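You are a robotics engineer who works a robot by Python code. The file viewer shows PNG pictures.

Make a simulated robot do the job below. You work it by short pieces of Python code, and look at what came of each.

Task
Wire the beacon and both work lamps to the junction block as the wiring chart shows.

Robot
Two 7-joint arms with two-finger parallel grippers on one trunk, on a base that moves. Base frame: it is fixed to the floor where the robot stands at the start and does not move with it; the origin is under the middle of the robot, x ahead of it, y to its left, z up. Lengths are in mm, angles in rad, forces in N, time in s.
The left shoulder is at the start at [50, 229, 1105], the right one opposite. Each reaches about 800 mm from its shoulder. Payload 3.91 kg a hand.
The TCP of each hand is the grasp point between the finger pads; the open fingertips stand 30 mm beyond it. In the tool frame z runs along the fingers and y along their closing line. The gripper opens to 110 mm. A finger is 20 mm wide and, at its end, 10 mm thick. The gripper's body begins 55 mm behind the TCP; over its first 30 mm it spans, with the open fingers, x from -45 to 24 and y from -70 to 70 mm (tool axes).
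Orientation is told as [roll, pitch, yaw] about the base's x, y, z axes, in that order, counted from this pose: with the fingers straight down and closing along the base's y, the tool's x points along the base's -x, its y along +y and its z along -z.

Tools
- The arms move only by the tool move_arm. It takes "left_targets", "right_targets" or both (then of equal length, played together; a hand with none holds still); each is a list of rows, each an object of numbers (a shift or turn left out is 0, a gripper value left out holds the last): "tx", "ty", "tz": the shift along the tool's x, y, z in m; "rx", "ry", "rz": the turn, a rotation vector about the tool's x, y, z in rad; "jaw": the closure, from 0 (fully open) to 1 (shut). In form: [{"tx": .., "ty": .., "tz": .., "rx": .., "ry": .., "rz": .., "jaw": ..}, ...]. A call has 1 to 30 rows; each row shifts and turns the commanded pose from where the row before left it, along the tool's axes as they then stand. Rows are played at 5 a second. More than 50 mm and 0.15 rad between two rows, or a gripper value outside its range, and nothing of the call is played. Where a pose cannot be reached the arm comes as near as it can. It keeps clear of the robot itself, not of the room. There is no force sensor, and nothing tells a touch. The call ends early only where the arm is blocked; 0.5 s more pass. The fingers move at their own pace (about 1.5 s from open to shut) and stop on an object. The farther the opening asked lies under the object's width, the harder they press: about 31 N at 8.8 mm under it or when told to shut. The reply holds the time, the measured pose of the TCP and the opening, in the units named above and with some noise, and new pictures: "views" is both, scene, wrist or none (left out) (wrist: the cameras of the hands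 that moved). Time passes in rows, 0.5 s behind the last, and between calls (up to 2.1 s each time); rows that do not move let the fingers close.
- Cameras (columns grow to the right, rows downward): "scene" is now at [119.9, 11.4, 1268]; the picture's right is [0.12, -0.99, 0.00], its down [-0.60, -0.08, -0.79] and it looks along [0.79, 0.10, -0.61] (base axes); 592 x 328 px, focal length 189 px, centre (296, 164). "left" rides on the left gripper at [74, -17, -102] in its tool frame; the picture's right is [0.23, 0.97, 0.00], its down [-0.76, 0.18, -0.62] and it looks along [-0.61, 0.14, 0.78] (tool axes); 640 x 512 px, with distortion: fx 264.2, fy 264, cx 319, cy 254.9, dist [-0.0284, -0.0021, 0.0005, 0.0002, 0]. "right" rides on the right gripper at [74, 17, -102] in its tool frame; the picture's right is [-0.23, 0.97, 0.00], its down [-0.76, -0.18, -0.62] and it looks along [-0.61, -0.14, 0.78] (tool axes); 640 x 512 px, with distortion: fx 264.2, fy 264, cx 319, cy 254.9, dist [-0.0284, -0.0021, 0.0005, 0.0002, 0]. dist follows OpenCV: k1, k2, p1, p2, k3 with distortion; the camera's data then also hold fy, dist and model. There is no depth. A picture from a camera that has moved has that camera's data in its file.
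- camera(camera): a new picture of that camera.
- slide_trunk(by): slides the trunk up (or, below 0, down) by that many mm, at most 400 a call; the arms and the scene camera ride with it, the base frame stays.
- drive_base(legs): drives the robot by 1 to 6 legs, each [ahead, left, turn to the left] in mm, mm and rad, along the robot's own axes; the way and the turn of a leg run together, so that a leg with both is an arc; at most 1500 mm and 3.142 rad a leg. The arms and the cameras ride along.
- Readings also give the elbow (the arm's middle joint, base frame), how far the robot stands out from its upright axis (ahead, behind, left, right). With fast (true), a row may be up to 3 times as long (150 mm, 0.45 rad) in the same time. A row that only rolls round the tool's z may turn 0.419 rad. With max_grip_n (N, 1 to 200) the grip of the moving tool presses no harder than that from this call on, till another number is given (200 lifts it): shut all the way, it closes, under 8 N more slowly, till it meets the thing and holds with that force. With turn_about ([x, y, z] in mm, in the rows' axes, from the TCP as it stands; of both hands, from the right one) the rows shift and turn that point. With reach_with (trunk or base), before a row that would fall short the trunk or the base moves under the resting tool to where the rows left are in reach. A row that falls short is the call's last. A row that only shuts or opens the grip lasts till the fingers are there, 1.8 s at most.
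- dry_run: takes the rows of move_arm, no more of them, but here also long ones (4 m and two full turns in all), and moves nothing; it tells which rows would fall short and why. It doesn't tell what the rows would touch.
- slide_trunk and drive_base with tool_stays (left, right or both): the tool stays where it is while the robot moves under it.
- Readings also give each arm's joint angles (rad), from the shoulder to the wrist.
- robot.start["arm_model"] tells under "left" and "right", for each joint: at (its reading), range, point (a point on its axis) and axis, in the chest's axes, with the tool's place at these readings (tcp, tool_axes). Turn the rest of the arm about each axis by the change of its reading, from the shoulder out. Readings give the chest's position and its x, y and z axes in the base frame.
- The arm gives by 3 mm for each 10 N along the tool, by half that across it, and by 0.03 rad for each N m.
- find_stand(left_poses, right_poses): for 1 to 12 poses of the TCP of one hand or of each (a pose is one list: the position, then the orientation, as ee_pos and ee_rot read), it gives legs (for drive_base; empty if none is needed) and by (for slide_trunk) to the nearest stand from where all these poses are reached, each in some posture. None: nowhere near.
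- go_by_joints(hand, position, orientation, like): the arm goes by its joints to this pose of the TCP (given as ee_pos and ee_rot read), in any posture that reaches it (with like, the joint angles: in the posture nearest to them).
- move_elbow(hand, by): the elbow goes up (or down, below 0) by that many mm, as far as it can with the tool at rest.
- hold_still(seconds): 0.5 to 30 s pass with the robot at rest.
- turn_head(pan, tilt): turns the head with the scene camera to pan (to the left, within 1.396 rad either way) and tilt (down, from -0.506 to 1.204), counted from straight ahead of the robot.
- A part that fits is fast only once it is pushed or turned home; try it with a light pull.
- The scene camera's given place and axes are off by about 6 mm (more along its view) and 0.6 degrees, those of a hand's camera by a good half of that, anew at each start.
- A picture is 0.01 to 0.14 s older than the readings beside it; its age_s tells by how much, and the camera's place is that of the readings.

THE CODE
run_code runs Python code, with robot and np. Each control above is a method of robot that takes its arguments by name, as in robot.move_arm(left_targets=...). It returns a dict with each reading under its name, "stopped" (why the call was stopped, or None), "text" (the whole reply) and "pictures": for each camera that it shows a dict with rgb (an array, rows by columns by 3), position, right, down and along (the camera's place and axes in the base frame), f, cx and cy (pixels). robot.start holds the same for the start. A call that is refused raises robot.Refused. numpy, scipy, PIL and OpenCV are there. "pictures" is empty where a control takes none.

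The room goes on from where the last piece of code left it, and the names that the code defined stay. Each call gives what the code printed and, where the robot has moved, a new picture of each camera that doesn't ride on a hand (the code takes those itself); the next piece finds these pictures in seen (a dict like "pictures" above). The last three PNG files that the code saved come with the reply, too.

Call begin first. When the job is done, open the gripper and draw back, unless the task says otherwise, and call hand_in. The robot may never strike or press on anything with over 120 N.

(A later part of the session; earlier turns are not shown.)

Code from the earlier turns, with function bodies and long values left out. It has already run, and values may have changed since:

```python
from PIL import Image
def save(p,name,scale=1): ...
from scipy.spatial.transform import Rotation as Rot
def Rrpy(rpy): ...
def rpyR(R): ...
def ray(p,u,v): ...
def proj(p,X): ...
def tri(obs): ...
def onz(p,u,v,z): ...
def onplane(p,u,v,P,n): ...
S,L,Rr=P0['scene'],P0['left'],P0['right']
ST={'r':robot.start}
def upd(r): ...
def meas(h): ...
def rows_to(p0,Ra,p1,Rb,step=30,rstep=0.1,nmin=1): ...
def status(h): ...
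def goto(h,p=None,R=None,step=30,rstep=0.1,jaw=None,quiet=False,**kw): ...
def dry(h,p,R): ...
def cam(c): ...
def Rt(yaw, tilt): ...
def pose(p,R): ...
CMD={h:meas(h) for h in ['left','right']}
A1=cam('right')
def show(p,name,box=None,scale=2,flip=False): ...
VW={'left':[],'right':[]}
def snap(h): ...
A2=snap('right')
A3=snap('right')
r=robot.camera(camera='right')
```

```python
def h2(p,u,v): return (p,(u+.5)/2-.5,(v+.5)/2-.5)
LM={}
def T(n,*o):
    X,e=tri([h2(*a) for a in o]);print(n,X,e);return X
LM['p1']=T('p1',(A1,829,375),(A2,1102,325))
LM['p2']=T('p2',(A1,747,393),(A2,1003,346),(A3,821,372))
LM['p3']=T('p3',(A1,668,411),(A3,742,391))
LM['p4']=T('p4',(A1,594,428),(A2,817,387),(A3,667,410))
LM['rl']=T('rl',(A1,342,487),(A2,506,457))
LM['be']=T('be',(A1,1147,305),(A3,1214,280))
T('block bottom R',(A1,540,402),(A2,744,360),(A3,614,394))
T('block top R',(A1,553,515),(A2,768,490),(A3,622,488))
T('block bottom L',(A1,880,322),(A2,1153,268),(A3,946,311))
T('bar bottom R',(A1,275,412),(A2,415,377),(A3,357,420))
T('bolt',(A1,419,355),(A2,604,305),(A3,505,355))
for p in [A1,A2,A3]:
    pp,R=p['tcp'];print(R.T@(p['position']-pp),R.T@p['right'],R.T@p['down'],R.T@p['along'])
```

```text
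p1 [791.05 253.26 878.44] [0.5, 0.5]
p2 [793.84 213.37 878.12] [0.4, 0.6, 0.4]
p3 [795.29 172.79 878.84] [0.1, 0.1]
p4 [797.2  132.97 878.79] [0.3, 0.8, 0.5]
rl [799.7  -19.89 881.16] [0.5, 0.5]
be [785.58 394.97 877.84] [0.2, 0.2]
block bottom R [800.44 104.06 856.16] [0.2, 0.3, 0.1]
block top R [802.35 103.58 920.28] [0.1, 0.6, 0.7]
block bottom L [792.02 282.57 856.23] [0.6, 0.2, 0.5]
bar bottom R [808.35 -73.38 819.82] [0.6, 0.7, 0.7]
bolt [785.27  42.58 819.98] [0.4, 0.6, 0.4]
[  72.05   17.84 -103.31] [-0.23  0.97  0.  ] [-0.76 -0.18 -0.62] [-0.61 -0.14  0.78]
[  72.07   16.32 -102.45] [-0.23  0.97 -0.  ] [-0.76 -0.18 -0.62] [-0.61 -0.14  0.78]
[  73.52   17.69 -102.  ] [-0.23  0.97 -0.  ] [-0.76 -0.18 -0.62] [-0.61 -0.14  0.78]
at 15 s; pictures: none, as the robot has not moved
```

```python
for i in range(6):
    r=upd(robot.hold_still(seconds=0.5));p=cam('right');p2=cam('right')
    print(r['right_ee_pos'],r['right_ee_rot'],r['robot x, y, heading'],p['position'],p2['position'],(p['along']*1000).round(1),(p2['along']*1000).round(1))
print(CMD['right'])
```

```text
[692.2, 131.1, 1001.6] [-0.001, -0.352, 0.001] [112.6, 251.2, 0.002] [ 586.2  147.9 1071.9] [ 586.2  147.9 1071.9] [ 838.1 -142.7 -526.5] [ 838.1 -142.7 -526.5]
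[692.2, 131.1, 1001.8] [-0.001, -0.352, 0.001] [112.6, 251.2, 0.002] [ 586.2  147.9 1071.9] [ 586.2  147.9 1071.9] [ 838.4 -142.7 -526.1] [ 838.4 -142.7 -526.1]
[692.2, 131.1, 1001.8] [-0.001, -0.352, 0.001] [112.6, 251.2, 0.002] [ 586.2  147.9 1072. ] [ 586.2  147.9 1072. ] [ 838.3 -142.8 -526.1] [ 838.3 -142.8 -526.1]
[692.2, 131.1, 1001.7] [-0.001, -0.352, 0.001] [112.6, 251.2, 0.002] [ 586.2  147.9 1071.9] [ 586.2  147.9 1071.9] [ 838.3 -142.8 -526.1] [ 838.3 -142.8 -526.1]
[692.2, 131.2, 1001.7] [-0.001, -0.352, 0.001] [112.6, 251.2, 0.002] [ 586.2  147.9 1071.9] [ 586.2  147.9 1071.9] [ 838.3 -142.7 -526.1] [ 838.3 -142.7 -526.1]
[692.2, 131.2, 1001.7] [-0.001, -0.352, 0.001] [112.6, 251.2, 0.002] [ 586.2  147.9 1071.9] [ 586.2  147.9 1071.9] [ 838.3 -142.7 -526.1] [ 838.3 -142.7 -526.1]
(array([ 690.,  130., 1000.]), array([[-0.94,  0.  ,  0.34],
       [ 0.  ,  1.  ,  0.  ],
       [-0.34,  0.  , -0.94]]))
at 18 s; pictures: scene
```

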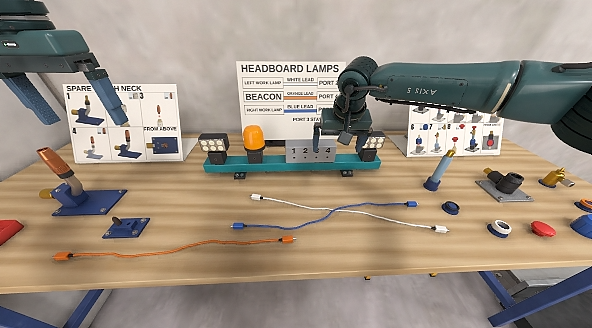

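```python
def settle(s=0.8): return upd(robot.hold_still(seconds=s))
def snap(h,s=0.8):
    if s: settle(s)
    p=dict(cam(h));p['tcp']=meas(h);p['cmd']=CMD[h];p['h']=h;VW[h].append(p);return p
def Rtr(yaw,tilt,roll=0): return Rt(yaw,tilt)@Rot.from_euler('z',roll).as_matrix()
VW['right']=[]
snap('right',0)
poses=[([730,190,930],(0,0.6,0)),([735,180,900],(0,0.8,0)),([710,130,930],(0.5,0.7,0)),([710,200,930],(-0.4,0.7,0)),([710,190,945],(0,0.7,0.5)),([710,170,945],(0,0.7,-0.5)),([725,180,980],(0,0.25,0)),([725,190,960],(0,0.85,0)),([740,0,905],(0,0.6,0)),([715,20,930],(-0.35,0.6,0)),([715,-10,940],(0.35,0.7,0))]
for p,a in poses:
    goto('right',p,Rtr(*a),quiet=True);snap('right');status('right')
def sheet(ps,name,box=(0,0,640,340),cols=3,scale=0.9):
    w,h=int((box[2]-box[0])*scale),int((box[3]-box[1])*scale)
    im=Image.new('RGB',(w*cols,h*((len(ps)+cols-1)//cols)))
    for i,p in enumerate(ps):
        a=p['rgb'] if isinstance(p,dict) else p
        im.paste(Image.fromarray(a).crop(box).resize((w,h),Image.BICUBIC),(i%cols*w,i//cols*h))
    im.save(name)
sheet(VW['right'],'a.png')
```

```text
right t 20.4 pos [728.9 191.8 931. ] rpy [0.006, -0.601, -0.007] w 109.8 err [-1.1  1.8  1. ] mrad [ 5. -1. -4.] stop None
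right t 22.0 pos [734.6 180.2 899.6] rpy [-0.003, -0.798, 0.007] w 109.8 err [-0.4  0.2 -0.4] mrad [-2.  2.  5.] stop None
right t 24.4 pos [710.1 131.2 930.7] rpy [-0.002, -0.708, 0.503] w 109.8 err [0.1 1.2 0.7] mrad [ 3. -8.  2.] stop None
right t 27.3 pos [710.8 200.2 931.3] rpy [0.01, -0.698, -0.405] w 109.8 err [0.8 0.2 1.3] mrad [ 8. -1.  1.] stop None
right t 29.2 pos [712.1 189.2 945.5] rpy [0.386, -0.596, -0.621] w 109.8 err [ 2.1 -0.8  0.5] mrad [4. 3. 0.] stop None
right t 32.4 pos [710.7 169.4 944. ] rpy [-0.382, -0.603, 0.62] w 109.8 err [ 0.7 -0.6 -1. ] mrad [ 2. -1.  1.] stop None
right t 35.0 pos [725.6 181.3 980.7] rpy [0.003, -0.252, 0.002] w 109.8 err [0.6 1.3 0.7] mrad [ 3. -2.  3.] stop None
right t 37.3 pos [727.  190.4 959.5] rpy [0.002, -0.851, -0.001] w 109.8 err [ 2.   0.4 -0.5] mrad [ 1. -1.  1.] stop None
right t 40.1 pos [741.6   0.9 906. ] rpy [0.002, -0.605, 0.002] w 109.8 err [1.6 0.9 1. ] mrad [ 2. -5.  3.] stop None
right t 42.0 pos [716.5  20.7 929. ] rpy [0.001, -0.598, -0.352] w 109.8 err [ 1.5  0.7 -1. ] mrad [ 1.  2. -1.] stop None
right t 45.0 pos [716.6  -8.8 941. ] rpy [0.0, -0.705, 0.352] w 109.8 err [1.6 1.2 1. ] mrad [ 2. -5.  2.] stop None
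at 45 s; pictures: scene, a.png
```

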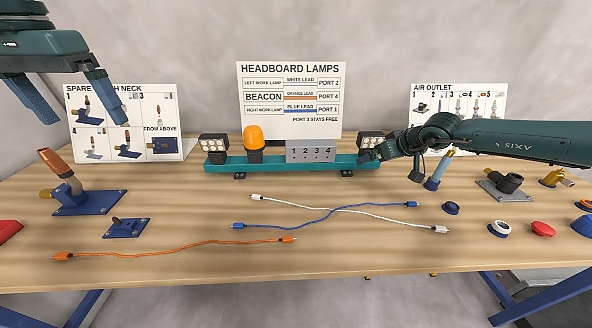

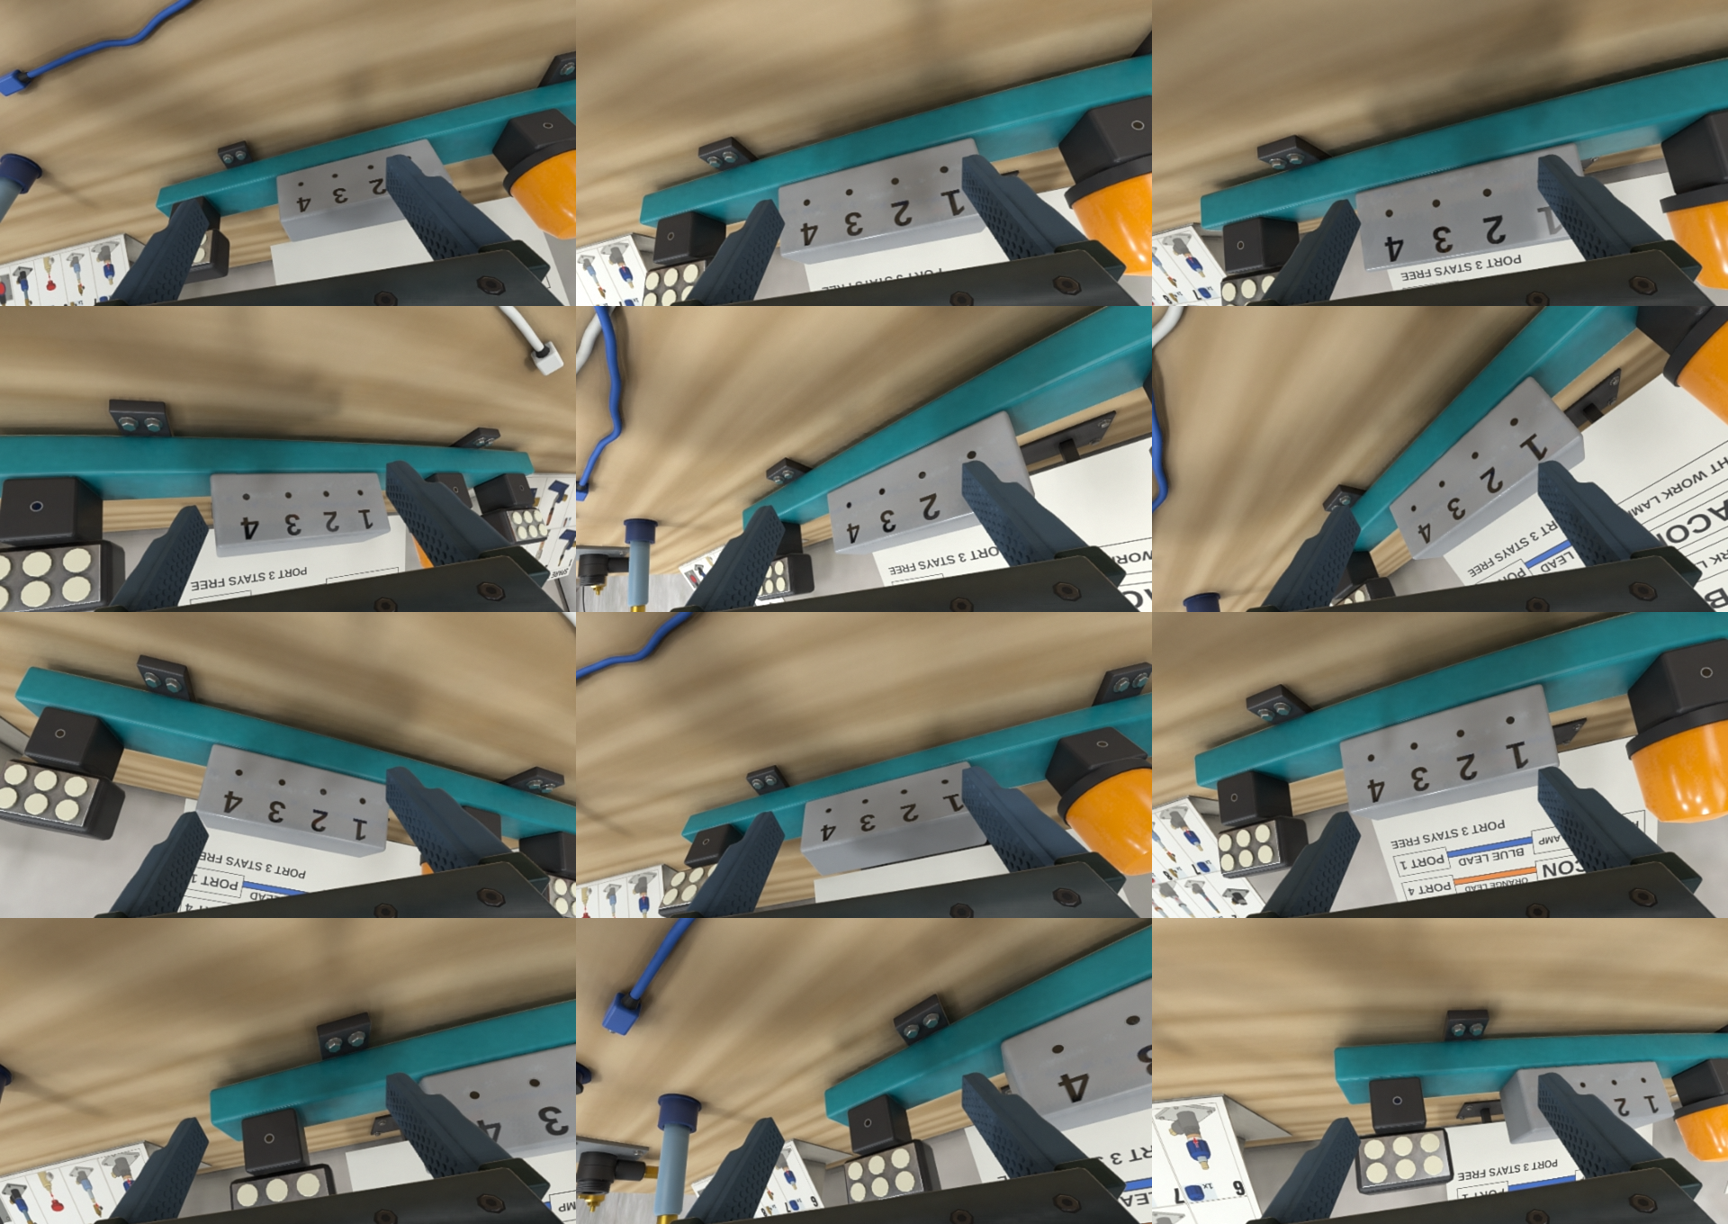

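```python
goto('right',[600,-20,1060],Rt(0,0.3))
print('ll',tri([(VW['right'][3],520/0.9,(497-306)/0.9),(L,0,0)]) if 0 else '')
dry('left',[690,520,960],Rt(0,0.6))
r=goto('left',[600,560,1080],Rt(0,0.5))
r=goto('left',[680,500,950],Rt(0,0.6));print(r['text'])
B=snap('left');show(B,'a.png')
```

```text
right t 46.6 pos [ 600.3  -21.7 1059.4] rpy [0.003, -0.298, 0.003] w 109.8 err [ 0.3 -1.7 -0.6] mrad [3. 2. 4.] stop None
ll 
every row is in reach
left t 48.3 pos [ 598.7  558.7 1080.9] rpy [0.001, -0.501, -0.006] w 110.0 err [-1.3 -1.3  0.9] mrad [ 1. -1. -6.] stop None
left t 50.0 pos [679.6 498.7 951.6] rpy [-0.003, -0.594, -0.002] w 110.0 err [-0.4 -1.3  1.6] mrad [-2.  6. -4.] stop None
time_s: 50.0
left_ee_pos: [679.6, 498.7, 951.6]
left_ee_rot: [-0.003, -0.594, -0.002]
left_gripper_width: 110.0
left_joint angles: [-0.906, 2.461, 0.651, 1.787, 1.4, -0.705, 1.157]
left_elbow: [366.7, 666.6, 1247.7]
right_ee_pos: [599.9, -21.2, 1059.6]
right_ee_rot: [0.003, -0.298, 0.005]
right_gripper_width: 109.8
right_joint angles: [2.344, 0.918, -2.138, 1.803, -1.33, 1.335, -2.367]
right_elbow: [312.1, -213.0, 1238.7]
left joints allow a turn about the tool's z of: [4.189, -1.92]
trunk travel left (down, up): [-324.0, 179.0]
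robot x, y, heading: [112.6, 251.2, 0.002]
stands out: [595.0, 295.0, 489.0, 537.0]
chest position: [110.8, 252.2, 1104.5]
chest axes: [[1.0, 0.0018, 0.0001], [-0.0018, 1.0, 0.0], [-0.0001, 0.0, 1.0]]
head pan, tilt: [0.0, 0.649]
at 51 s; pictures: scene, a.png
```

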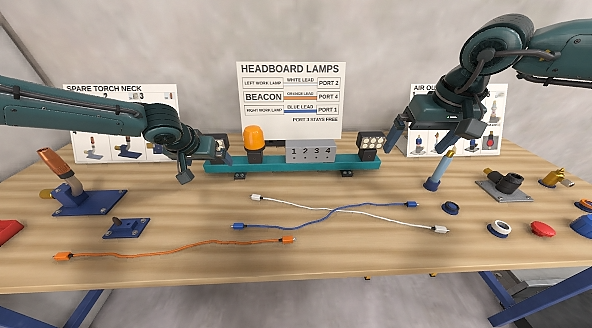

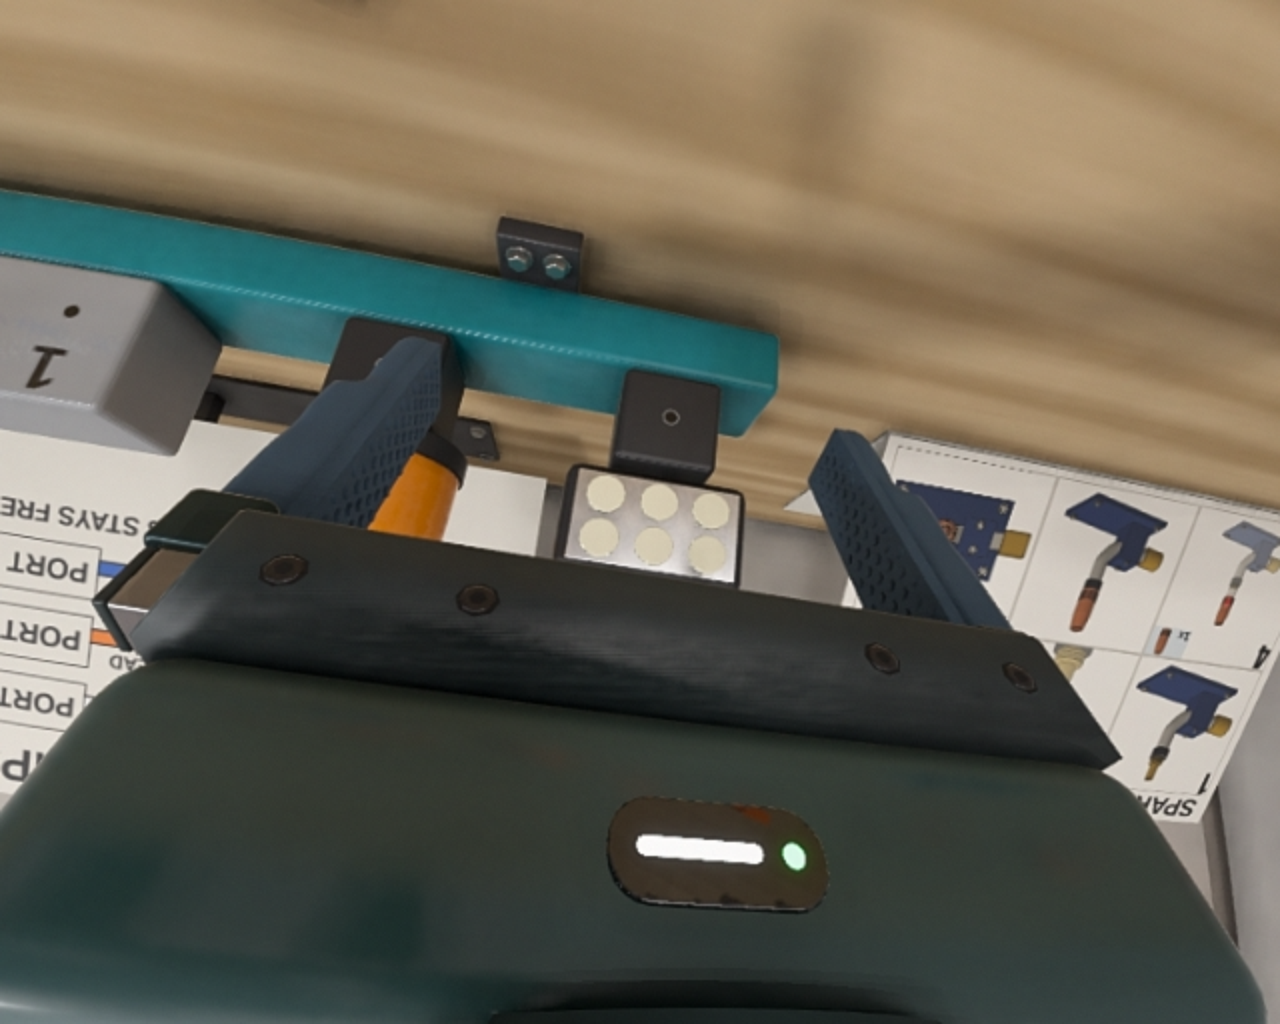

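```python
LM['ll']=onz(B,335.3,208,879);print(LM['ll'])
def ok(h,p,R):
    rows=rows_to(*CMD[h],np.array(p,float),R,60,0.2)
    t=robot.dry_run(**{h+'_targets':rows[:30]})['text']
    if 'every row is in reach' not in t: print('DRY',p,t);return False
    return True
poses=[([720,525,910],(0,0.6,0)),([695,490,930],(0.35,0.65,0)),([695,470,930],(-0.4,0.7,0)),([720,395,910],(0,0.6,0)),([700,330,945],(0,0.7,0.5)),([700,260,945],(0,0.7,-0.5)),([710,230,930],(-0.45,0.7,0)),([730,215,905],(0,0.75,0)),([715,240,980],(0,0.25,0)),([700,270,930],(0.3,0.7,0)),([690,400,990],(0,0.3,0))]
for p,a in poses:
    if not ok('left',p,Rtr(*a)): continue
    goto('left',p,Rtr(*a),quiet=True);snap('left');status('left')
sheet(VW['left'],'a.png')
```

```text
[770.14 521.58 879.  ]
left t 52.7 pos [720.2 522.7 911.9] rpy [-0.001, -0.602, 0.002] w 110.0 err [ 0.2 -2.3  1.9] mrad [-1. -2.  1.] stop None
left t 54.7 pos [695.4 489.6 930.4] rpy [-0.004, -0.646, 0.349] w 110.0 err [ 0.4 -0.4  0.4] mrad [-4.  3. -3.] stop None
left t 58.0 pos [693.3 467.9 931.2] rpy [-0.006, -0.705, -0.4] w 110.0 err [-1.7 -2.1  1.2] mrad [-6. -3. -4.] stop None
DRY [720, 395, 910] left hand would fall short: row 2, 3 (row 2: joint 1, 2 at its end (1 is at the shoulder); short by 4.0 mm and 0.017 rad; another posture of the arm reaches the last pose; with reach_with the robot looks for a place from which the rows are in reach)
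DRY [700, 330, 945] left hand would fall short: row 2, 3 (row 2: joint 1, 2 at its end (1 is at the shoulder); short by 17.0 mm and 0.035 rad; another posture of the arm reaches the last pose; with reach_with the robot looks for a place from which the rows are in reach)
DRY [700, 260, 945] left hand would fall short: row 3, 4, 5 (row 3: joint 1, 2 at its end (1 is at the shoulder); short by 42.0 mm and 0.175 rad; another posture of the arm reaches the last pose; with reach_with the robot looks for a place from which the rows are in reach)
DRY [710, 230, 930] left hand would fall short: row 2, 3, 4, 5 (row 2: joint 1, 2 at its end (1 is at the shoulder); short by 5.0 mm and 0.0 rad; another posture of the arm reaches the last pose; with reach_with the robot looks for a place from which the rows are in reach)
DRY [730, 215, 905] left hand would fall short: row 2, 3, 4, 5 (row 2: joint 1, 2 at its end (1 is at the shoulder); short by 30.0 mm and 0.035 rad; another posture of the arm reaches the last pose; with reach_with the robot looks for a place from which the rows are in reach)
DRY [715, 240, 980] left hand would fall short: row 2, 3, 4 (row 2: joint 1, 2 at its end (1 is at the shoulder); short by 44.0 mm and 0.105 rad; another posture of the arm reaches the last pose; with reach_with the robot looks for a place from which the rows are in reach)
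DRY [700, 270, 930] left hand would fall short: row 2, 3, 4 (row 2: joint 1, 2 at its end (1 is at the shoulder); short by 30.0 mm and 0.105 rad; another posture of the arm reaches the last pose; with reach_with the robot looks for a place from which the rows are in reach)
DRY [690, 400, 990] left hand would fall short: row 3 (row 3: joint 1, 2 at its end (1 is at the shoulder); short by 20.0 mm and 0.122 rad; another posture of the arm reaches the last pose; with reach_with the robot looks for a place from which the rows are in reach)
at 58 s; pictures: scene, a.png
```

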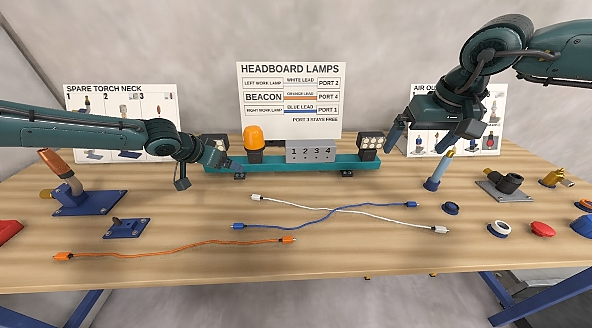

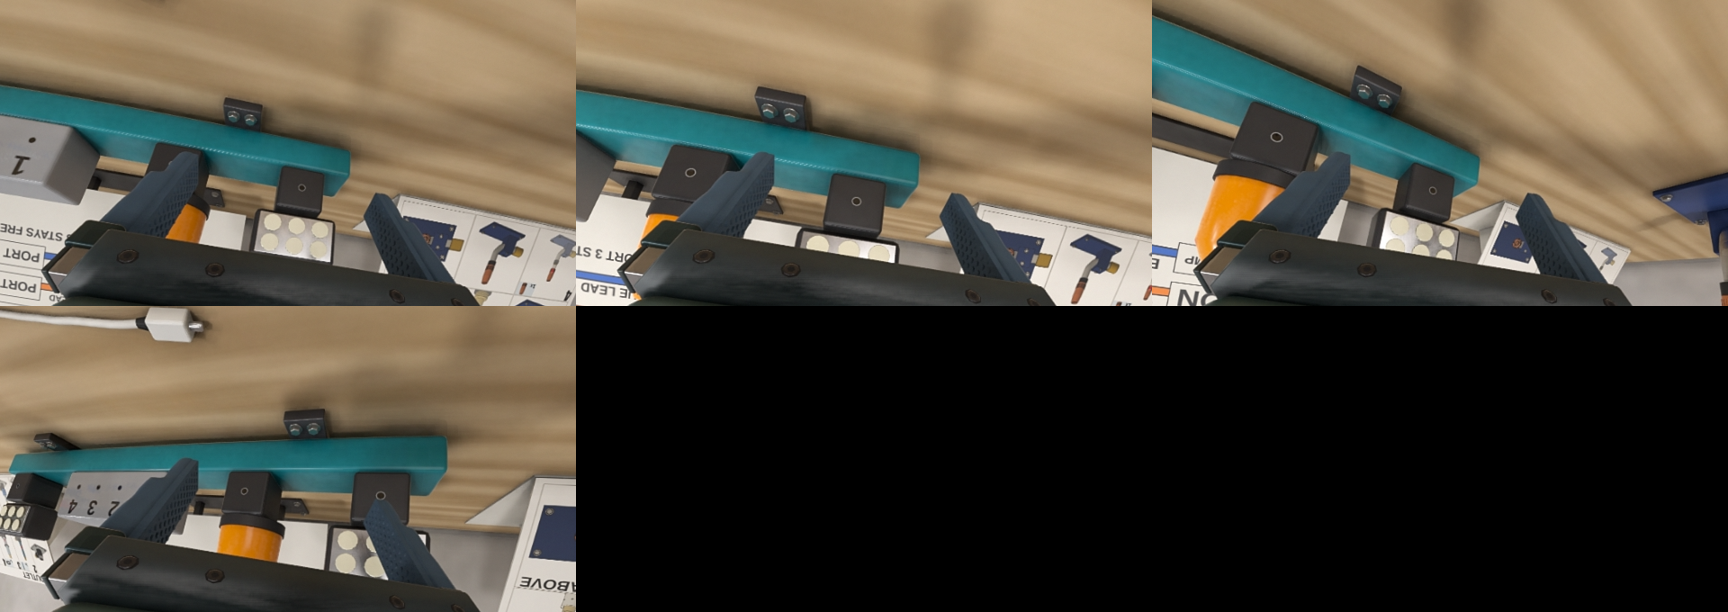

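```python
from scipy.optimize import least_squares
AM=robot.start['arm_model']
def fk(h,q,chest=None):
    m=AM[h];R=np.eye(3);t=np.zeros(3);pts=[]
    for i in range(7):
        a=np.array(m['axis'][i]);a=a/np.linalg.norm(a);pt=np.array(m['point'][i])
        pts.append(R@pt+t)
        Ri=Rot.from_rotvec(a*(q[i]-m['at'][i])).as_matrix()
        t=t+R@(pt-Ri@pt);R=R@Ri
    p=R@np.array(m['tcp'])+t;Rr_=R@np.array(m['tool_axes']).T
    c=np.array(ST['r']['chest position']) if chest is None else np.array(chest)
    C=np.array(ST['r']['chest axes']).T
    return C@p+c,C@Rr_,[C@x+c for x in pts]
def Q(h): return np.array(ST['r'][h+'_joint angles'])
for h in ['left','right']:
    p,R,pts=fk(h,Q(h));print(p,meas(h)[0],rpyR(R),pts[3])
def ik(h,p,R,q0,w=0.5,chest=None):
    lo,hi=np.array(AM[h]['range']).T
    def f(q):
        pp,RR,_=fk(h,q,chest)
        return np.r_[pp-p,200*Rot.from_matrix(RR@R.T).as_rotvec(),w*(q-q0)]
    s=least_squares(f,np.clip(q0,lo+.02,hi-.02),bounds=(lo+.01,hi-.01))
    return s.x,np.linalg.norm(s.fun[:6])
qr=np.array([1.852,0.469,-1.937,1.819,-2.11,1.166,-1.607])
import itertools
pr,Rq,ptsr=fk('right',qr);print(pr,ptsr[3])
for s in itertools.product([1,-1],repeat=4):
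    q=qr.copy();q[2]*=s[0];q[4]*=s[1];q[5]*=s[2];q[6]*=s[3]
    p,R,pts=fk('left',q);print(s,p,rpyR(R),pts[3])
```

```text
[695.25 468.52 930.45] [693.3 467.9 931.2] [-0.01 -0.71 -0.4 ] [ 371.47  683.19 1211.08]
[ 602.31  -21.03 1058.85] [ 601.2  -21.1 1060. ] [ 0.  -0.3  0. ] [ 315.08 -213.34 1237.32]
[662.74 170.52 950.37] [ 438.49 -100.57 1176.64]
(1, 1, 1, 1) [662.44 333.99 950.64] [-0.  -0.7  0. ] [ 437.22  604.34 1176.73]
(1, 1, 1, -1) [662.42 333.91 950.63] [ 0.06  0.7  -3.04] [ 437.22  604.34 1176.73]
(1, 1, -1, 1) [ 460.44  195.99 1199.96] [-2.38 -0.72  0.08] [ 437.22  604.34 1176.73]
(1, 1, -1, -1) [ 460.38  196.05 1199.98] [ 2.34  0.67 -3.12] [ 437.22  604.34 1176.73]
(1, -1, 1, 1) [ 631.55  238.28 1232.86] [ 2.43 -0.31 -2.72] [ 437.22  604.34 1176.73]
(1, -1, 1, -1) [ 631.58  238.22 1232.8 ] [-2.45  0.36  0.37] [ 437.22  604.34 1176.73]
(1, -1, -1, 1) [491.27 291.77 917.48] [ 0.12 -0.33 -2.78] [ 437.22  604.34 1176.73]
(1, -1, -1, -1) [491.26 291.85 917.46] [-0.09  0.34  0.44] [ 437.22  604.34 1176.73]
(-1, 1, 1, 1) [ 250.94 1016.63 1123.16] [2.18 0.36 0.45] [ 420.96  637.63 1171.97]
(-1, 1, 1, -1) [ 250.87 1016.65 1123.11] [-2.16 -0.3  -2.74] [ 420.96  637.63 1171.97]
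(-1, 1, -1, 1) [240.12 805.63 845.02] [-0.18  0.33  0.39] [ 420.96  637.63 1171.97]
(-1, 1, -1, -1) [240.13 805.55 845.04] [ 0.15 -0.34 -2.68] [ 420.96  637.63 1171.97]
(-1, -1, 1, 1) [375.34 921.12 867.89] [ 0.22  0.59 -2.16] [ 420.96  637.63 1171.97]
(-1, -1, 1, -1) [375.29 921.19 867.89] [-0.27 -0.57  1.07] [ 420.96  637.63 1171.97]
(-1, -1, -1, 1) [ 115.54  901.15 1100.5 ] [-2.07  0.55 -2.09] [ 420.96  637.63 1171.97]
(-1, -1, -1, -1) [ 115.56  901.12 1100.57] [ 2.1  -0.61  1.  ] [ 420.96  637.63 1171.97]
at 58 s; pictures: none, as the robot has not moved
```

```python
goto('left',[620,520,1020],Rt(0,0.4))
goto('left',[520,560,1200],Rt(0,0.3))
q,e=ik('left',np.array([540,480,1200.]),Rt(0,0.3),qr);print(q,e,Q('left'))
q0=Q('left')
for s in np.linspace(0,1,11):
    p,R,pts=fk('left',q0+(q-q0)*s);print(p,R[:,2],pts[3])
```

```text
left t 59.6 pos [ 618.7  518.6 1021.8] rpy [-0.005, -0.402, 0.0] w 110.0 err [-1.3 -1.4  1.8] mrad [-5. -2. -2.] stop None
left t 61.6 pos [ 518.6  559.  1201.1] rpy [-0.005, -0.301, -0.001] w 110.0 err [-1.4 -1.   1.1] mrad [-5. -1. -2.] stop None
[ 2.26  0.85 -1.54  1.74 -1.26  1.84 -2.21] 0.0017363244161727235 [-0.26  2.21  0.8   1.77  2.12 -1.58  0.62]
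[ 519.15  559.16 1199.93] [ 0.3  -0.   -0.96] [ 224.89  720.2  1291.42]
[ 569.25  649.66 1254.13] [ 0.73  0.08 -0.68] [ 179.03  746.49 1263.7 ]
[ 584.95  728.76 1313.88] [ 0.95  0.17 -0.28] [ 150.88  767.22 1223.22]
[ 580.95  769.32 1361.84] [0.98 0.16 0.13] [ 143.73  781.65 1178.18]
[ 573.29  757.26 1392.45] [ 0.89 -0.    0.45] [ 157.36  789.31 1137.49]
[ 565.99  693.34 1403.18] [ 0.73 -0.3   0.61] [ 187.99  789.98 1109.19]
[ 554.11  594.58 1387.44] [ 0.5  -0.67  0.55] [ 228.93  783.74 1099.17]
[ 536.73  493.76 1339.  ] [ 0.27 -0.94  0.22] [ 271.79  770.94 1110.09]
[ 524.49  429.93 1266.88] [ 0.13 -0.95 -0.29] [ 307.85  752.15 1141.11]
[ 528.81  428.06 1205.55] [ 0.16 -0.61 -0.78] [ 329.51  728.14 1188.06]
[ 540.  480. 1200.] [ 0.3   0.   -0.96] [ 331.47  699.79 1244.24]
at 62 s; pictures: scene
```

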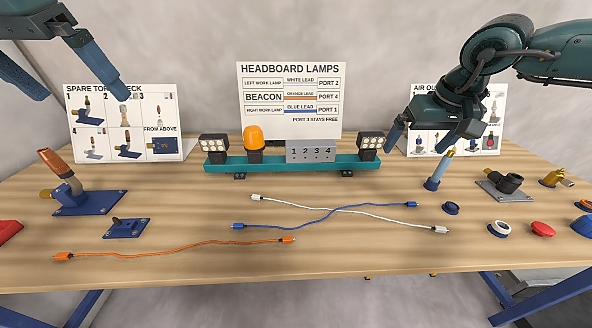

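```python
def gbj(h,p,R,like):
    r=upd(robot.go_by_joints(hand=h,position=[float(x) for x in p],orientation=[float(x) for x in rpyR(R)],like=[float(x) for x in like]))
    CMD[h]=(np.array(p,float),R);status(h);print(Q(h));return r
try:
    r=gbj('left',[540,480,1200],Rt(0,0.3),q);print(r['text'])
except robot.Refused as e: print('REF',e)
```

```text
REF it found no way there; nothing moved
at 62 s; pictures: scene
```

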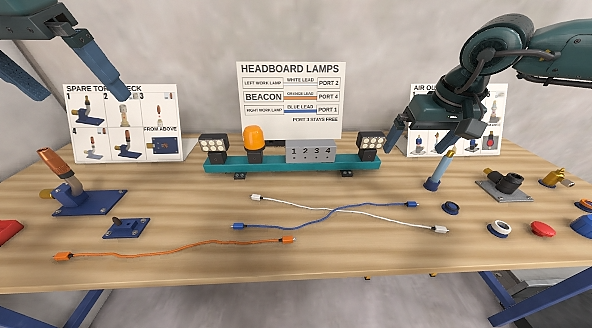

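```python
for s in [0.33,0.66,1.0]:
    qq=q0+(q-q0)*s
    p,R,pts=fk('left',qq)
    try: r=gbj('left',p,R,qq)
    except robot.Refused as e: print('REF',s,e);break
print(r['text'])
```

```text
left t 64.7 pos [ 577.8  772.9 1373.1] rpy [1.846, -0.502, -1.574] w 110.0 err [-0.79  1.41  0.18] mrad [ 2. -3.  1.] stop None
[ 0.33  2.46 -0.39  1.76  2.25  0.32 -0.9 ]
left t 66.8 pos [ 542.1  531.4 1361.3] rpy [-2.614, 1.102, -0.592] w 110.0 err [-0.26 -0.85 -0.63] mrad [-5. -1.  3.] stop None
[ 0.01  2.44 -0.14  1.75  1.35  1.29 -2.2 ]
REF 1.0 it found no way there; nothing moved
time_s: 66.8
left_ee_pos: [542.1, 531.4, 1361.3]
left_ee_rot: [-2.614, 1.102, -0.592]
left_gripper_width: 110.0
left_joint angles: [0.01, 2.436, -0.14, 1.752, 1.349, 1.293, -2.196]
left_elbow: [179.8, 682.4, 1338.1]
right_ee_pos: [601.3, -21.1, 1060.0]
right_ee_rot: [0.003, -0.298, 0.005]
right_gripper_width: 109.8
right_joint angles: [2.344, 0.916, -2.136, 1.801, -1.328, 1.339, -2.368]
right_elbow: [314.2, -209.3, 1236.1]
trunk travel left (down, up): [-324.0, 179.0]
robot x, y, heading: [112.6, 248.5, 0.004]
stands out: [516.0, 295.0, 500.0, 537.0]
chest position: [110.2, 250.3, 1103.4]
chest axes: [[1.0, 0.0018, 0.0], [-0.0018, 1.0, 0.0], [0.0, 0.0, 1.0]]
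head pan, tilt: [0.0, 0.649]
at 67 s; pictures: scene
```

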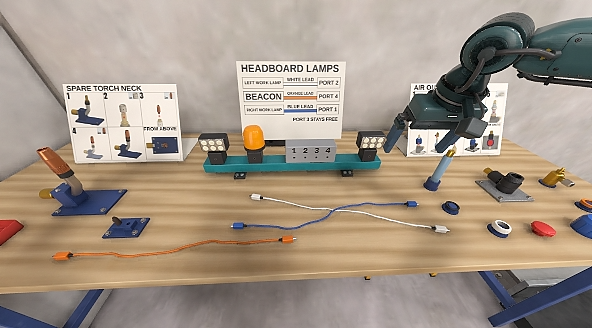

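```python
rng=np.random.default_rng(0)
qs=Q('left');ps,Rs,_=fk('left',qs)
def devi(qa,qb):
    P=np.array([fk('left',qa+(qb-qa)*s)[0] for s in np.linspace(0,1,11)])
    a,b=P[0],P[-1];t=np.clip((P-a)@(b-a)/((b-a)@(b-a)),0,1)
    return np.linalg.norm(P-a-np.outer(t,b-a),axis=1).max(),P[:,2].min()-min(a[2],b[2])
res=[]
for i in range(700):
    qb=np.array([rng.uniform(1.7,2.5),rng.uniform(0.4,1.0),rng.uniform(-2.1,-1.2),rng.uniform(1.3,1.9),rng.uniform(-1.5,1.4),rng.uniform(0.6,1.7),rng.uniform(-2.4,-1.5)])
    p,R,pts=fk('left',qb)
    if p[2]<1150 or p[0]>720 or p[1]<330 or pts[5][2]<1150: continue
    d,s=devi(qs,qb)
    res.append((d,s,qb,p,R))
res.sort(key=lambda x:x[0])
for d,s,qb,p,R in res[:10]: print(round(d),round(s),qb,p,R[:,2])
```

```text
139 -44 [ 2.12  0.97 -1.37  1.75 -0.64  0.93 -1.99] [ 525.15  358.15 1318.12] [ 0.24 -0.92 -0.3 ]
140 0 [ 1.72  0.83 -1.21  1.81 -0.06  1.39 -2.11] [ 404.88  335.04 1236.58] [-0.67 -0.72 -0.18]
142 -66 [ 2.29  0.92 -1.3   1.61 -1.05  0.85 -1.99] [ 547.09  393.93 1442.14] [ 0.6  -0.8  -0.08]
145 -24 [ 1.99  0.96 -1.33  1.82  0.46  0.62 -2.01] [ 472.97  341.67 1409.39] [-0.1  -0.91  0.4 ]
146 -11 [ 2.26  0.99 -1.27  1.86 -0.31  1.19 -2.34] [ 370.72  348.21 1341.95] [-0.13 -0.9  -0.42]
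149 -87 [ 2.21  0.86 -1.39  1.6  -1.02  1.03 -1.79] [ 582.61  373.22 1341.71] [ 0.51 -0.76 -0.4 ]
149 0 [ 1.93  0.9  -1.45  1.72 -0.15  1.18 -2.28] [ 479.37  332.16 1243.6 ] [-0.34 -0.91 -0.24]
150 -78 [ 2.08  0.95 -1.41  1.85 -1.13  0.68 -2.34] [ 579.78  343.22 1295.13] [ 0.52 -0.82 -0.23]
151 -16 [ 2.22  0.92 -1.27  1.59 -0.33  0.64 -1.98] [ 492.75  369.57 1485.17] [ 0.21 -0.95  0.22]
151 -27 [ 1.71  0.86 -1.22  1.65 -0.57  0.81 -1.79] [ 596.48  330.25 1245.54] [ 0.15 -0.98 -0.13]
at 67 s; pictures: none, as the robot has not moved
```

```python
for k in [9,0,7,6]:
    d,s,qb,p,R=res[k]
    try:
        r=gbj('left',p,R,qb);break
    except robot.Refused as e: print('REF',k,e)
print(r['text'])
```

```text
REF 9 it found no way there; nothing moved
REF 0 it found no way there; nothing moved
REF 7 it found no way there; nothing moved
REF 6 it found no way there; nothing moved
time_s: 66.8
left_ee_pos: [542.1, 531.4, 1361.3]
left_ee_rot: [-2.614, 1.102, -0.592]
left_gripper_width: 110.0
left_joint angles: [0.01, 2.436, -0.14, 1.752, 1.349, 1.293, -2.196]
left_elbow: [179.8, 682.4, 1338.1]
right_ee_pos: [601.3, -21.1, 1060.0]
right_ee_rot: [0.003, -0.298, 0.005]
right_gripper_width: 109.8
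right_joint angles: [2.344, 0.916, -2.136, 1.801, -1.328, 1.339, -2.368]
right_elbow: [314.2, -209.3, 1236.1]
trunk travel left (down, up): [-324.0, 179.0]
robot x, y, heading: [112.6, 248.5, 0.004]
stands out: [516.0, 295.0, 500.0, 537.0]
chest position: [110.2, 250.3, 1103.4]
chest axes: [[1.0, 0.0018, 0.0], [-0.0018, 1.0, 0.0], [0.0, 0.0, 1.0]]
head pan, tilt: [0.0, 0.649]
at 67 s; pictures: scene
```

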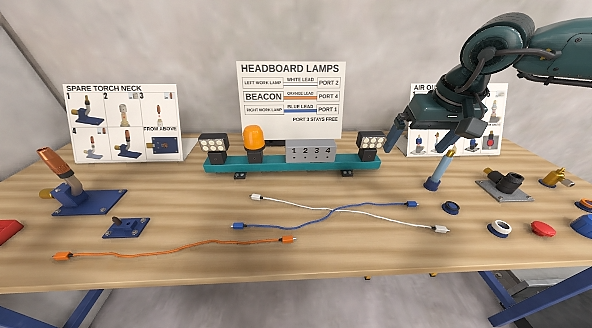

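```python
qb=np.array([0.2,1.9,0.0,1.5,0.6,0.9,-2.2])
for qb in [np.array([0.1,2.0,-0.1,1.6,0.3,0.9,-2.2]),np.array([0.1,1.6,0.1,1.6,0.3,0.9,-2.2])]:
    p,R,pts=fk('left',qb);print(p,R[:,2],pts[3],pts[5])
r=upd(robot.move_elbow(hand='left',by=-150));print(r['text'])
p,R,pts=fk('left',Q('left'));print(pts[5])
```

```text
[ 586.53  639.82 1220.17] [ 0.63 -0.77 -0.1 ] [ 166.36  762.09 1231.99] [ 466.01  785.45 1239.37]
[ 575.89  653.3  1237.91] [ 0.55 -0.77  0.32] [ 177.91  789.23 1116.43] [ 472.3   800.23 1176.41]
time_s: 68.5
left_ee_pos: [542.5, 531.4, 1361.1]
left_ee_rot: [-2.614, 1.109, -0.594]
left_gripper_width: 110.0
left_joint angles: [-0.288, 1.84, 0.674, 1.754, 0.595, 0.761, -1.782]
left_elbow: [201.3, 775.7, 1191.6]
right_ee_pos: [601.3, -21.0, 1060.0]
right_ee_rot: [0.003, -0.298, 0.005]
right_gripper_width: 109.8
right_joint angles: [2.344, 0.918, -2.138, 1.803, -1.33, 1.337, -2.368]
right_elbow: [313.4, -212.5, 1237.8]
trunk travel left (down, up): [-324.0, 179.0]
robot x, y, heading: [112.6, 248.4, 0.004]
stands out: [516.0, 295.0, 589.0, 537.0]
chest position: [111.2, 251.7, 1104.3]
chest axes: [[1.0, 0.0018, -0.0001], [-0.0018, 1.0, -0.0001], [0.0001, 0.0001, 1.0]]
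head pan, tilt: [0.0, 0.649]
[ 474.33  693.68 1287.48]
at 69 s; pictures: scene
```

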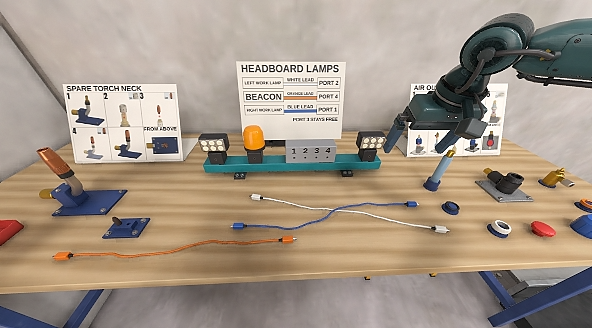

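```python
qs=Q('left');res=[]
for i in range(900):
    qb=np.array([rng.uniform(0.8,2.3),rng.uniform(0.4,1.1),rng.uniform(-1.9,-0.3),rng.uniform(1.3,1.9),rng.uniform(-1.5,1.0),rng.uniform(0.4,1.7),rng.uniform(-2.4,-1.3)])
    p,R,pts=fk('left',qb)
    if p[2]<1150 or p[0]>720 or p[1]<330 or pts[5][2]<1120: continue
    d,s=devi(qs,qb)
    if s>-30: res.append((d,s,qb,p,R))
res.sort(key=lambda x:x[0])
for d,s,qb,p,R in res[:10]: print(round(d),round(s),qb,p,R[:,2])
for k in range(6):
    d,s,qb,p,R=res[k]
    try:
        r=gbj('left',p,R,qb);break
    except robot.Refused as e: print('REF',k,e)
```

```text
41 0 [ 1.18  1.08 -0.49  1.7   0.98  1.38 -1.31] [ 405.03  631.41 1407.81] [-0.6  -0.19  0.78]
50 0 [ 1.56  1.02 -0.59  1.83  0.94  1.7  -1.57] [ 258.82  600.12 1407.67] [-0.97 -0.03  0.23]
55 0 [ 1.16  0.99 -0.34  1.41  0.67  1.17 -1.91] [ 481.69  674.28 1424.28] [-0.35 -0.33  0.88]
61 0 [ 0.82  1.05 -0.34  1.39  0.68  1.2  -1.4 ] [ 560.63  691.32 1302.46] [-0.03 -0.37  0.93]
62 -3 [ 1.01  0.91 -0.47  1.34  0.81  1.56 -1.43] [ 517.78  676.31 1309.59] [-0.47 -0.18  0.86]
71 0 [ 1.63  0.91 -0.59  1.69  0.94  1.66 -2.39] [ 282.36  607.33 1438.73] [-0.97  0.01  0.26]
74 -26 [ 1.28  0.97 -0.49  1.87 -0.57  0.75 -2.36] [ 510.38  416.36 1347.1 ] [ 0.13 -0.95  0.27]
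74 -21 [ 2.05  1.09 -1.47  1.58 -1.41  1.48 -1.46] [ 631.8   581.79 1176.16] [ 0.53 -0.22 -0.82]
78 0 [ 1.72  0.98 -0.65  1.85  0.7   1.53 -2.27] [ 234.74  528.29 1417.72] [-0.95 -0.28  0.12]
79 -3 [ 2.02  0.93 -1.1   1.84 -0.28  1.03 -1.88] [ 398.1  330.7 1357.2] [-0.21 -0.96 -0.19]
REF 0 it found no way there; nothing moved
REF 1 it found no way there; nothing moved
left t 70.6 pos [ 482.7  674.4 1424.2] rpy [-2.65, 0.123, -1.033] w 110.0 err [ 1.01  0.12 -0.08] mrad [-2. -2.  5.] stop None
[-0.47  2.09  0.49  1.41  1.64  1.86 -2.21]
at 71 s; pictures: scene
```

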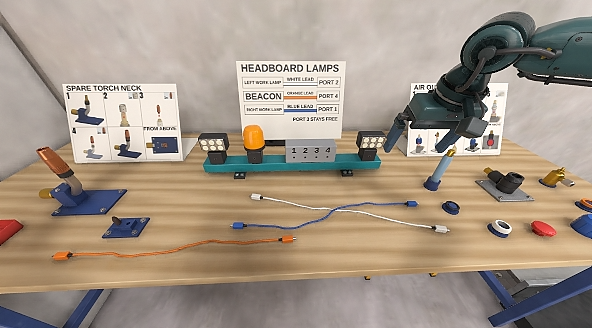

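```python
qs=Q('left')
for p,R in [([600,640,1250],Rt(0,1.2)),([600,560,1300],Rt(-0.5,1.4)),([560,540,1350],Rt(-1.0,1.5)),([600,640,1350],Rt(0,1.6))]:
    qb,e=ik('left',np.array(p,float),R,np.array([-0.3,1.9,0.6,1.6,-0.5,0.8,-2.0]));print(qb,e,devi(qs,qb))
    try:
        r=gbj('left',p,R,qb);break
    except robot.Refused as e: print('REF',e)
print(r['text'])
```

```text
[ 0.08  1.93  0.43  1.95 -1.7   0.85 -2.45] 0.0030149411581531435 (np.float64(163.64993934115128), np.float64(-81.72380215597195))
left t 75.3 pos [ 600.1  641.  1250.5] rpy [-0.003, -1.198, 0.005] w 110.0 err [0.1 1.  0.5] mrad [-1.  2.  2.] stop None
[ 0.09  1.94  0.4   1.96 -1.71  0.83 -2.44]
time_s: 75.3
left_ee_pos: [600.1, 641.0, 1250.5]
left_ee_rot: [-0.003, -1.198, 0.005]
left_gripper_width: 110.0
left_joint angles: [0.094, 1.937, 0.398, 1.957, -1.705, 0.834, -2.435]
left_elbow: [167.9, 767.3, 1226.5]
right_ee_pos: [601.2, -21.3, 1059.9]
right_ee_rot: [0.003, -0.298, 0.005]
right_gripper_width: 109.8
right_joint angles: [2.342, 0.918, -2.138, 1.803, -1.332, 1.335, -2.367]
right_elbow: [316.6, -210.6, 1239.2]
trunk travel left (down, up): [-324.0, 179.0]
robot x, y, heading: [112.6, 248.4, 0.004]
stands out: [521.0, 295.0, 586.0, 538.0]
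chest position: [110.0, 251.1, 1105.5]
chest axes: [[1.0, 0.0017, 0.0], [-0.0017, 1.0, 0.0002], [0.0, -0.0002, 1.0]]
head pan, tilt: [0.0, 0.649]
at 75 s; pictures: scene
```

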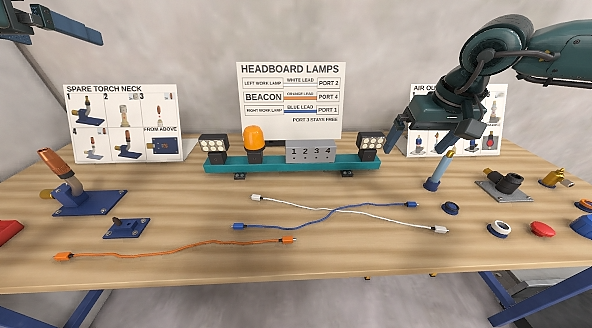

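```python
r=upd(robot.move_elbow(hand='left',by=-120));print(Q('left'),r['left_elbow'],r['stopped'])
r=upd(robot.move_elbow(hand='left',by=-100));print(Q('left'),r['left_elbow'],r['stopped']);print(r['text'])
```

```text
[-0.92  1.75  1.61  1.96 -1.86  1.15 -2.52] [220.1, 781.9, 1150.2] None
[-1.16  1.75  1.86  1.96 -1.89  1.18 -2.53] [228.2, 780.4, 1141.2] None
time_s: 78.4
left_ee_pos: [599.0, 640.1, 1249.0]
left_ee_rot: [-0.002, -1.199, 0.004]
left_gripper_width: 110.0
left_joint angles: [-1.155, 1.751, 1.864, 1.96, -1.89, 1.182, -2.529]
left_elbow: [228.2, 780.4, 1141.2]
left hand out of reach, approached as far as the arm can: row 1
right_ee_pos: [601.2, -21.1, 1059.8]
right_ee_rot: [0.003, -0.298, 0.005]
right_gripper_width: 109.8
right_joint angles: [2.342, 0.918, -2.14, 1.805, -1.332, 1.333, -2.367]
right_elbow: [315.1, -214.3, 1240.4]
trunk travel left (down, up): [-324.0, 179.0]
robot x, y, heading: [112.6, 248.4, 0.004]
stands out: [521.0, 295.0, 594.0, 538.0]
chest position: [110.8, 251.4, 1107.2]
chest axes: [[1.0, 0.0018, 0.0], [-0.0018, 1.0, 0.0], [0.0, 0.0, 1.0]]
head pan, tilt: [0.0, 0.649]
at 78 s; pictures: scene
```

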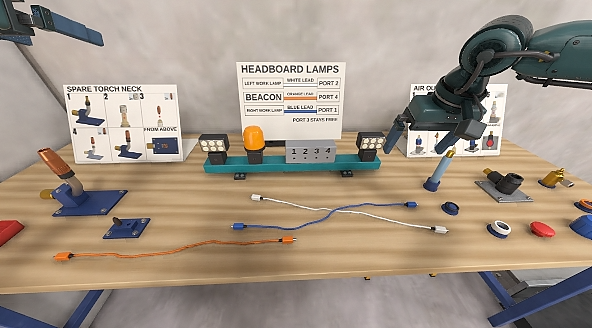

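```python
qs=Q('left')
qb=qs.copy();qb[0]=-0.9;qb[1]=1.3;qb[2]=1.7;qb[3]=1.8
p,R,pts=fk('left',qb);print(p,R[:,2],pts[3],pts[5],devi(qs,qb))
try: r=gbj('left',p,R,qb)
except robot.Refused as e: print('REF',e)
```

```text
[ 483.04  880.6  1218.4 ] [ 0.88  0.34 -0.34] [ 108.23  784.4  1069.6 ] [ 316.58  816.59 1283.93] (np.float64(21.88193639042158), np.float64(0.0))
left t 80.3 pos [ 482.8  879.7 1217.9] rpy [-0.797, -1.056, 1.231] w 110.0 err [-0.24 -0.9  -0.5 ] mrad [-3. -2. -1.] stop None
[-0.84  1.31  1.67  1.79 -1.9   1.21 -2.54]
at 80 s; pictures: scene
```

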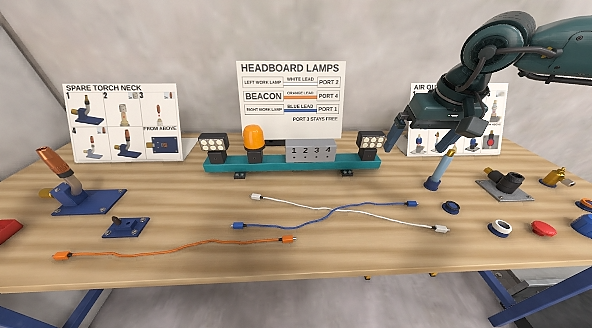

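```python
for qb in [np.array([0.3,1.15,0.4,1.8,-1.8,1.2,-2.4]),np.array([1.3,0.95,-0.7,1.75,-1.6,1.4,-2.2]),np.array([2.0,0.8,-1.5,1.75,-1.4,1.6,-2.1])]:
    qs=Q('left')
    p,R,pts=fk('left',qb);print(p,R[:,2],pts[3],pts[5],devi(qs,qb))
    if p[2]<1100: break
    try: r=gbj('left',p,R,qb)
    except robot.Refused as e: print('REF',e);break
    if Q('left')[1]>1.57: break
```

```text
[ 604.95  738.73 1113.83] [ 0.89 -0.16 -0.43] [212.06 766.44 994.5 ] [ 436.    769.69 1195.05] (np.float64(37.98464297628937), np.float64(0.0))
left t 84.3 pos [ 605.1  738.7 1114. ] rpy [-1.009, -0.658, 1.022] w 110.0 err [ 0.15 -0.03  0.17] mrad [-3. -6.  1.] stop None
[ 0.53  1.86 -0.45  1.8  -1.15  0.47 -2.49]
at 84 s; pictures: scene
```

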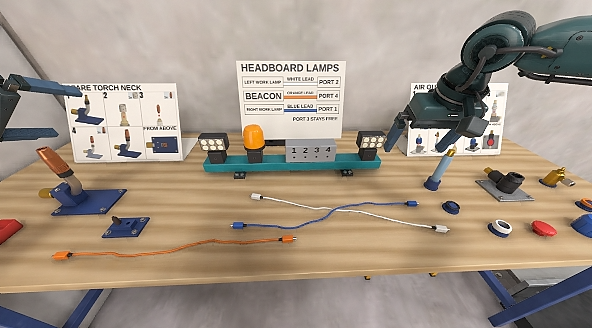

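```python
print(ST['r']['left_elbow'])
qs=Q('left')
qb,e=ik('left',np.array([620,600,1100.]),Rt(0,0.7),np.array([2.1,1.0,-1.7,1.75,-1.4,1.2,-2.3]));print(qb,e,devi(qs,qb))
for s in np.linspace(0,1,6):
    p,R,pts=fk('left',qs+(qb-qs)*s);print(p,R[:,2],pts[3],pts[5])
try: r=gbj('left',p,R,qb)
except robot.Refused as e: print('REF',e)
```

```text
[134.9, 780.4, 1177.3]
[ 2.14  1.24 -1.77  1.91 -1.72  1.28 -2.45] 0.0006826733867304633 (np.float64(52.77280490719119), np.float64(-45.55750041427359))
[ 604.08  739.2  1116.15] [ 0.89 -0.16 -0.42] [ 134.41  779.92 1180.76] [ 434.49  769.83 1196.16]
[ 598.08  723.71 1080.88] [ 0.84 -0.22 -0.49] [ 140.62  788.21 1139.14] [ 438.29  765.59 1174.75]
[ 604.48  685.91 1058.76] [ 0.77 -0.28 -0.57] [ 167.04  790.72 1111.6 ] [ 458.01  739.48 1167.27]
[ 613.78  642.63 1054.7 ] [ 0.7  -0.29 -0.66] [ 203.97  787.74 1105.84] [ 481.24  697.64 1179.23]
[ 619.86  610.25 1068.37] [ 0.65 -0.2  -0.73] [ 239.41  779.76 1124.2 ] [ 496.48  648.18 1207.8 ]
[ 620.  600. 1100.] [ 0.64 -0.   -0.76] [ 261.72  767.38 1163.33] [ 497.6   599.97 1245.32]
left t 87.7 pos [ 620.7  599.8 1100.5] rpy [-0.003, -0.695, -0.001] w 110.0 err [ 0.7 -0.2  0.5] mrad [-2.  5. -3.] stop None
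[ 2.1   1.24 -1.73  1.91 -1.72  1.29 -2.46]
at 88 s; pictures: scene
```

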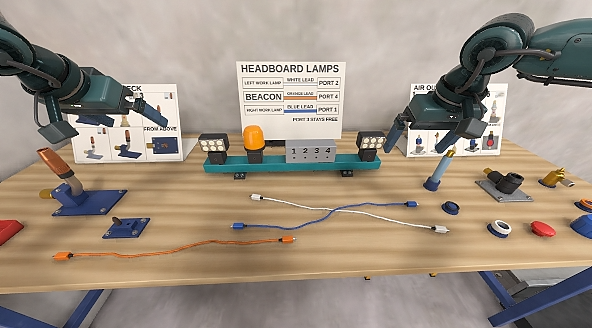

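```python
goto('left',[660,480,1000],Rt(0,0.6))
poses=[([720,520,910],(0,0.6,0)),([720,395,910],(0,0.6,0)),([700,330,945],(0,0.7,0.5)),([700,260,945],(0,0.7,-0.5)),([710,230,930],(-0.45,0.7,0)),([730,215,905],(0,0.75,0)),([715,240,980],(0,0.25,0)),([700,270,930],(0.3,0.7,0)),([690,400,990],(0,0.3,0))]
for p,a in poses:
    if not ok('left',p,Rtr(*a)): continue
    goto('left',p,Rtr(*a),quiet=True);snap('left');status('left');print(Q('left'),ST['r']['robot x, y, heading'])
sheet(VW['left'][4:],'a.png')
```

```text
left t 89.4 pos [ 659.   478.6 1000.3] rpy [0.005, -0.601, -0.001] w 110.0 err [-1.  -1.4  0.3] mrad [ 4. -1.  2.] stop None
left t 91.4 pos [720.7 517.9 909.9] rpy [0.003, -0.601, -0.001] w 110.0 err [ 0.7 -2.1 -0.1] mrad [ 2. -1.  1.] stop None
[ 1.7   0.84 -1.87  1.59 -1.97  0.95 -2.21] [112.6, 248.4, 0.004]
left t 94.2 pos [720.3 394.5 911. ] rpy [0.003, -0.601, -0.001] w 110.0 err [ 0.3 -0.5  1. ] mrad [ 2. -1.  1.] stop None
[ 1.69  0.55 -1.85  1.56 -2.03  1.07 -1.95] [112.6, 248.4, 0.004]
left t 96.6 pos [700.3 331.8 945.6] rpy [0.378, -0.601, -0.617] w 110.0 err [0.3 1.8 0.6] mrad [-4.  3. -0.] stop None
[ 1.79  0.43 -1.9   1.65 -2.1   1.12 -2.22] [112.6, 248.4, 0.004]
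left t 99.8 pos [699.2 260.3 945.5] rpy [-0.384, -0.602, 0.619] w 110.0 err [-0.8  0.3  0.5] mrad [ 1. -1. -1.] stop None
[ 1.66  0.24 -1.73  1.51 -2.17  1.27 -1.24] [112.6, 248.4, 0.004]
left t 102.8 pos [709.9 230.4 929.8] rpy [0.002, -0.7, -0.451] w 110.0 err [-0.1  0.4 -0.2] mrad [ 1. -1.  0.] stop None
[ 1.68  0.27 -1.81  1.46 -2.01  0.89 -2.18] [112.6, 248.4, 0.004]
left t 105.0 pos [729.  215.2 905.3] rpy [0.001, -0.747, -0.005] w 110.0 err [-1.   0.2  0.3] mrad [ 1.  3. -4.] stop None
[ 1.62  0.05 -1.85  1.26 -2.2   1.13 -1.69] [112.6, 248.4, 0.004]
left t 107.4 pos [714.6 240.5 979.9] rpy [-0.001, -0.251, -0.004] w 110.0 err [-0.4  0.5 -0.1] mrad [-1. -1. -4.] stop None
[ 1.71  0.01 -1.62  0.92 -1.62  1.46 -2.23] [112.6, 248.4, 0.004]
left t 109.7 pos [700.1 269.3 930.9] rpy [0.001, -0.696, 0.301] w 110.0 err [ 0.1 -0.7  0.9] mrad [-0.  4.  2.] stop None
[ 1.72  0.13 -1.85  1.41 -2.1   1.37 -1.45] [112.6, 248.4, 0.004]
left t 112.0 pos [691.9 401.3 991.6] rpy [-0.005, -0.298, 0.004] w 110.0 err [1.9 1.3 1.6] mrad [-5.  2.  3.] stop None
[ 1.8   0.53 -1.7   1.43 -1.61  1.4  -2.23] [112.6, 248.4, 0.004]
at 112 s; pictures: scene, a.png
```

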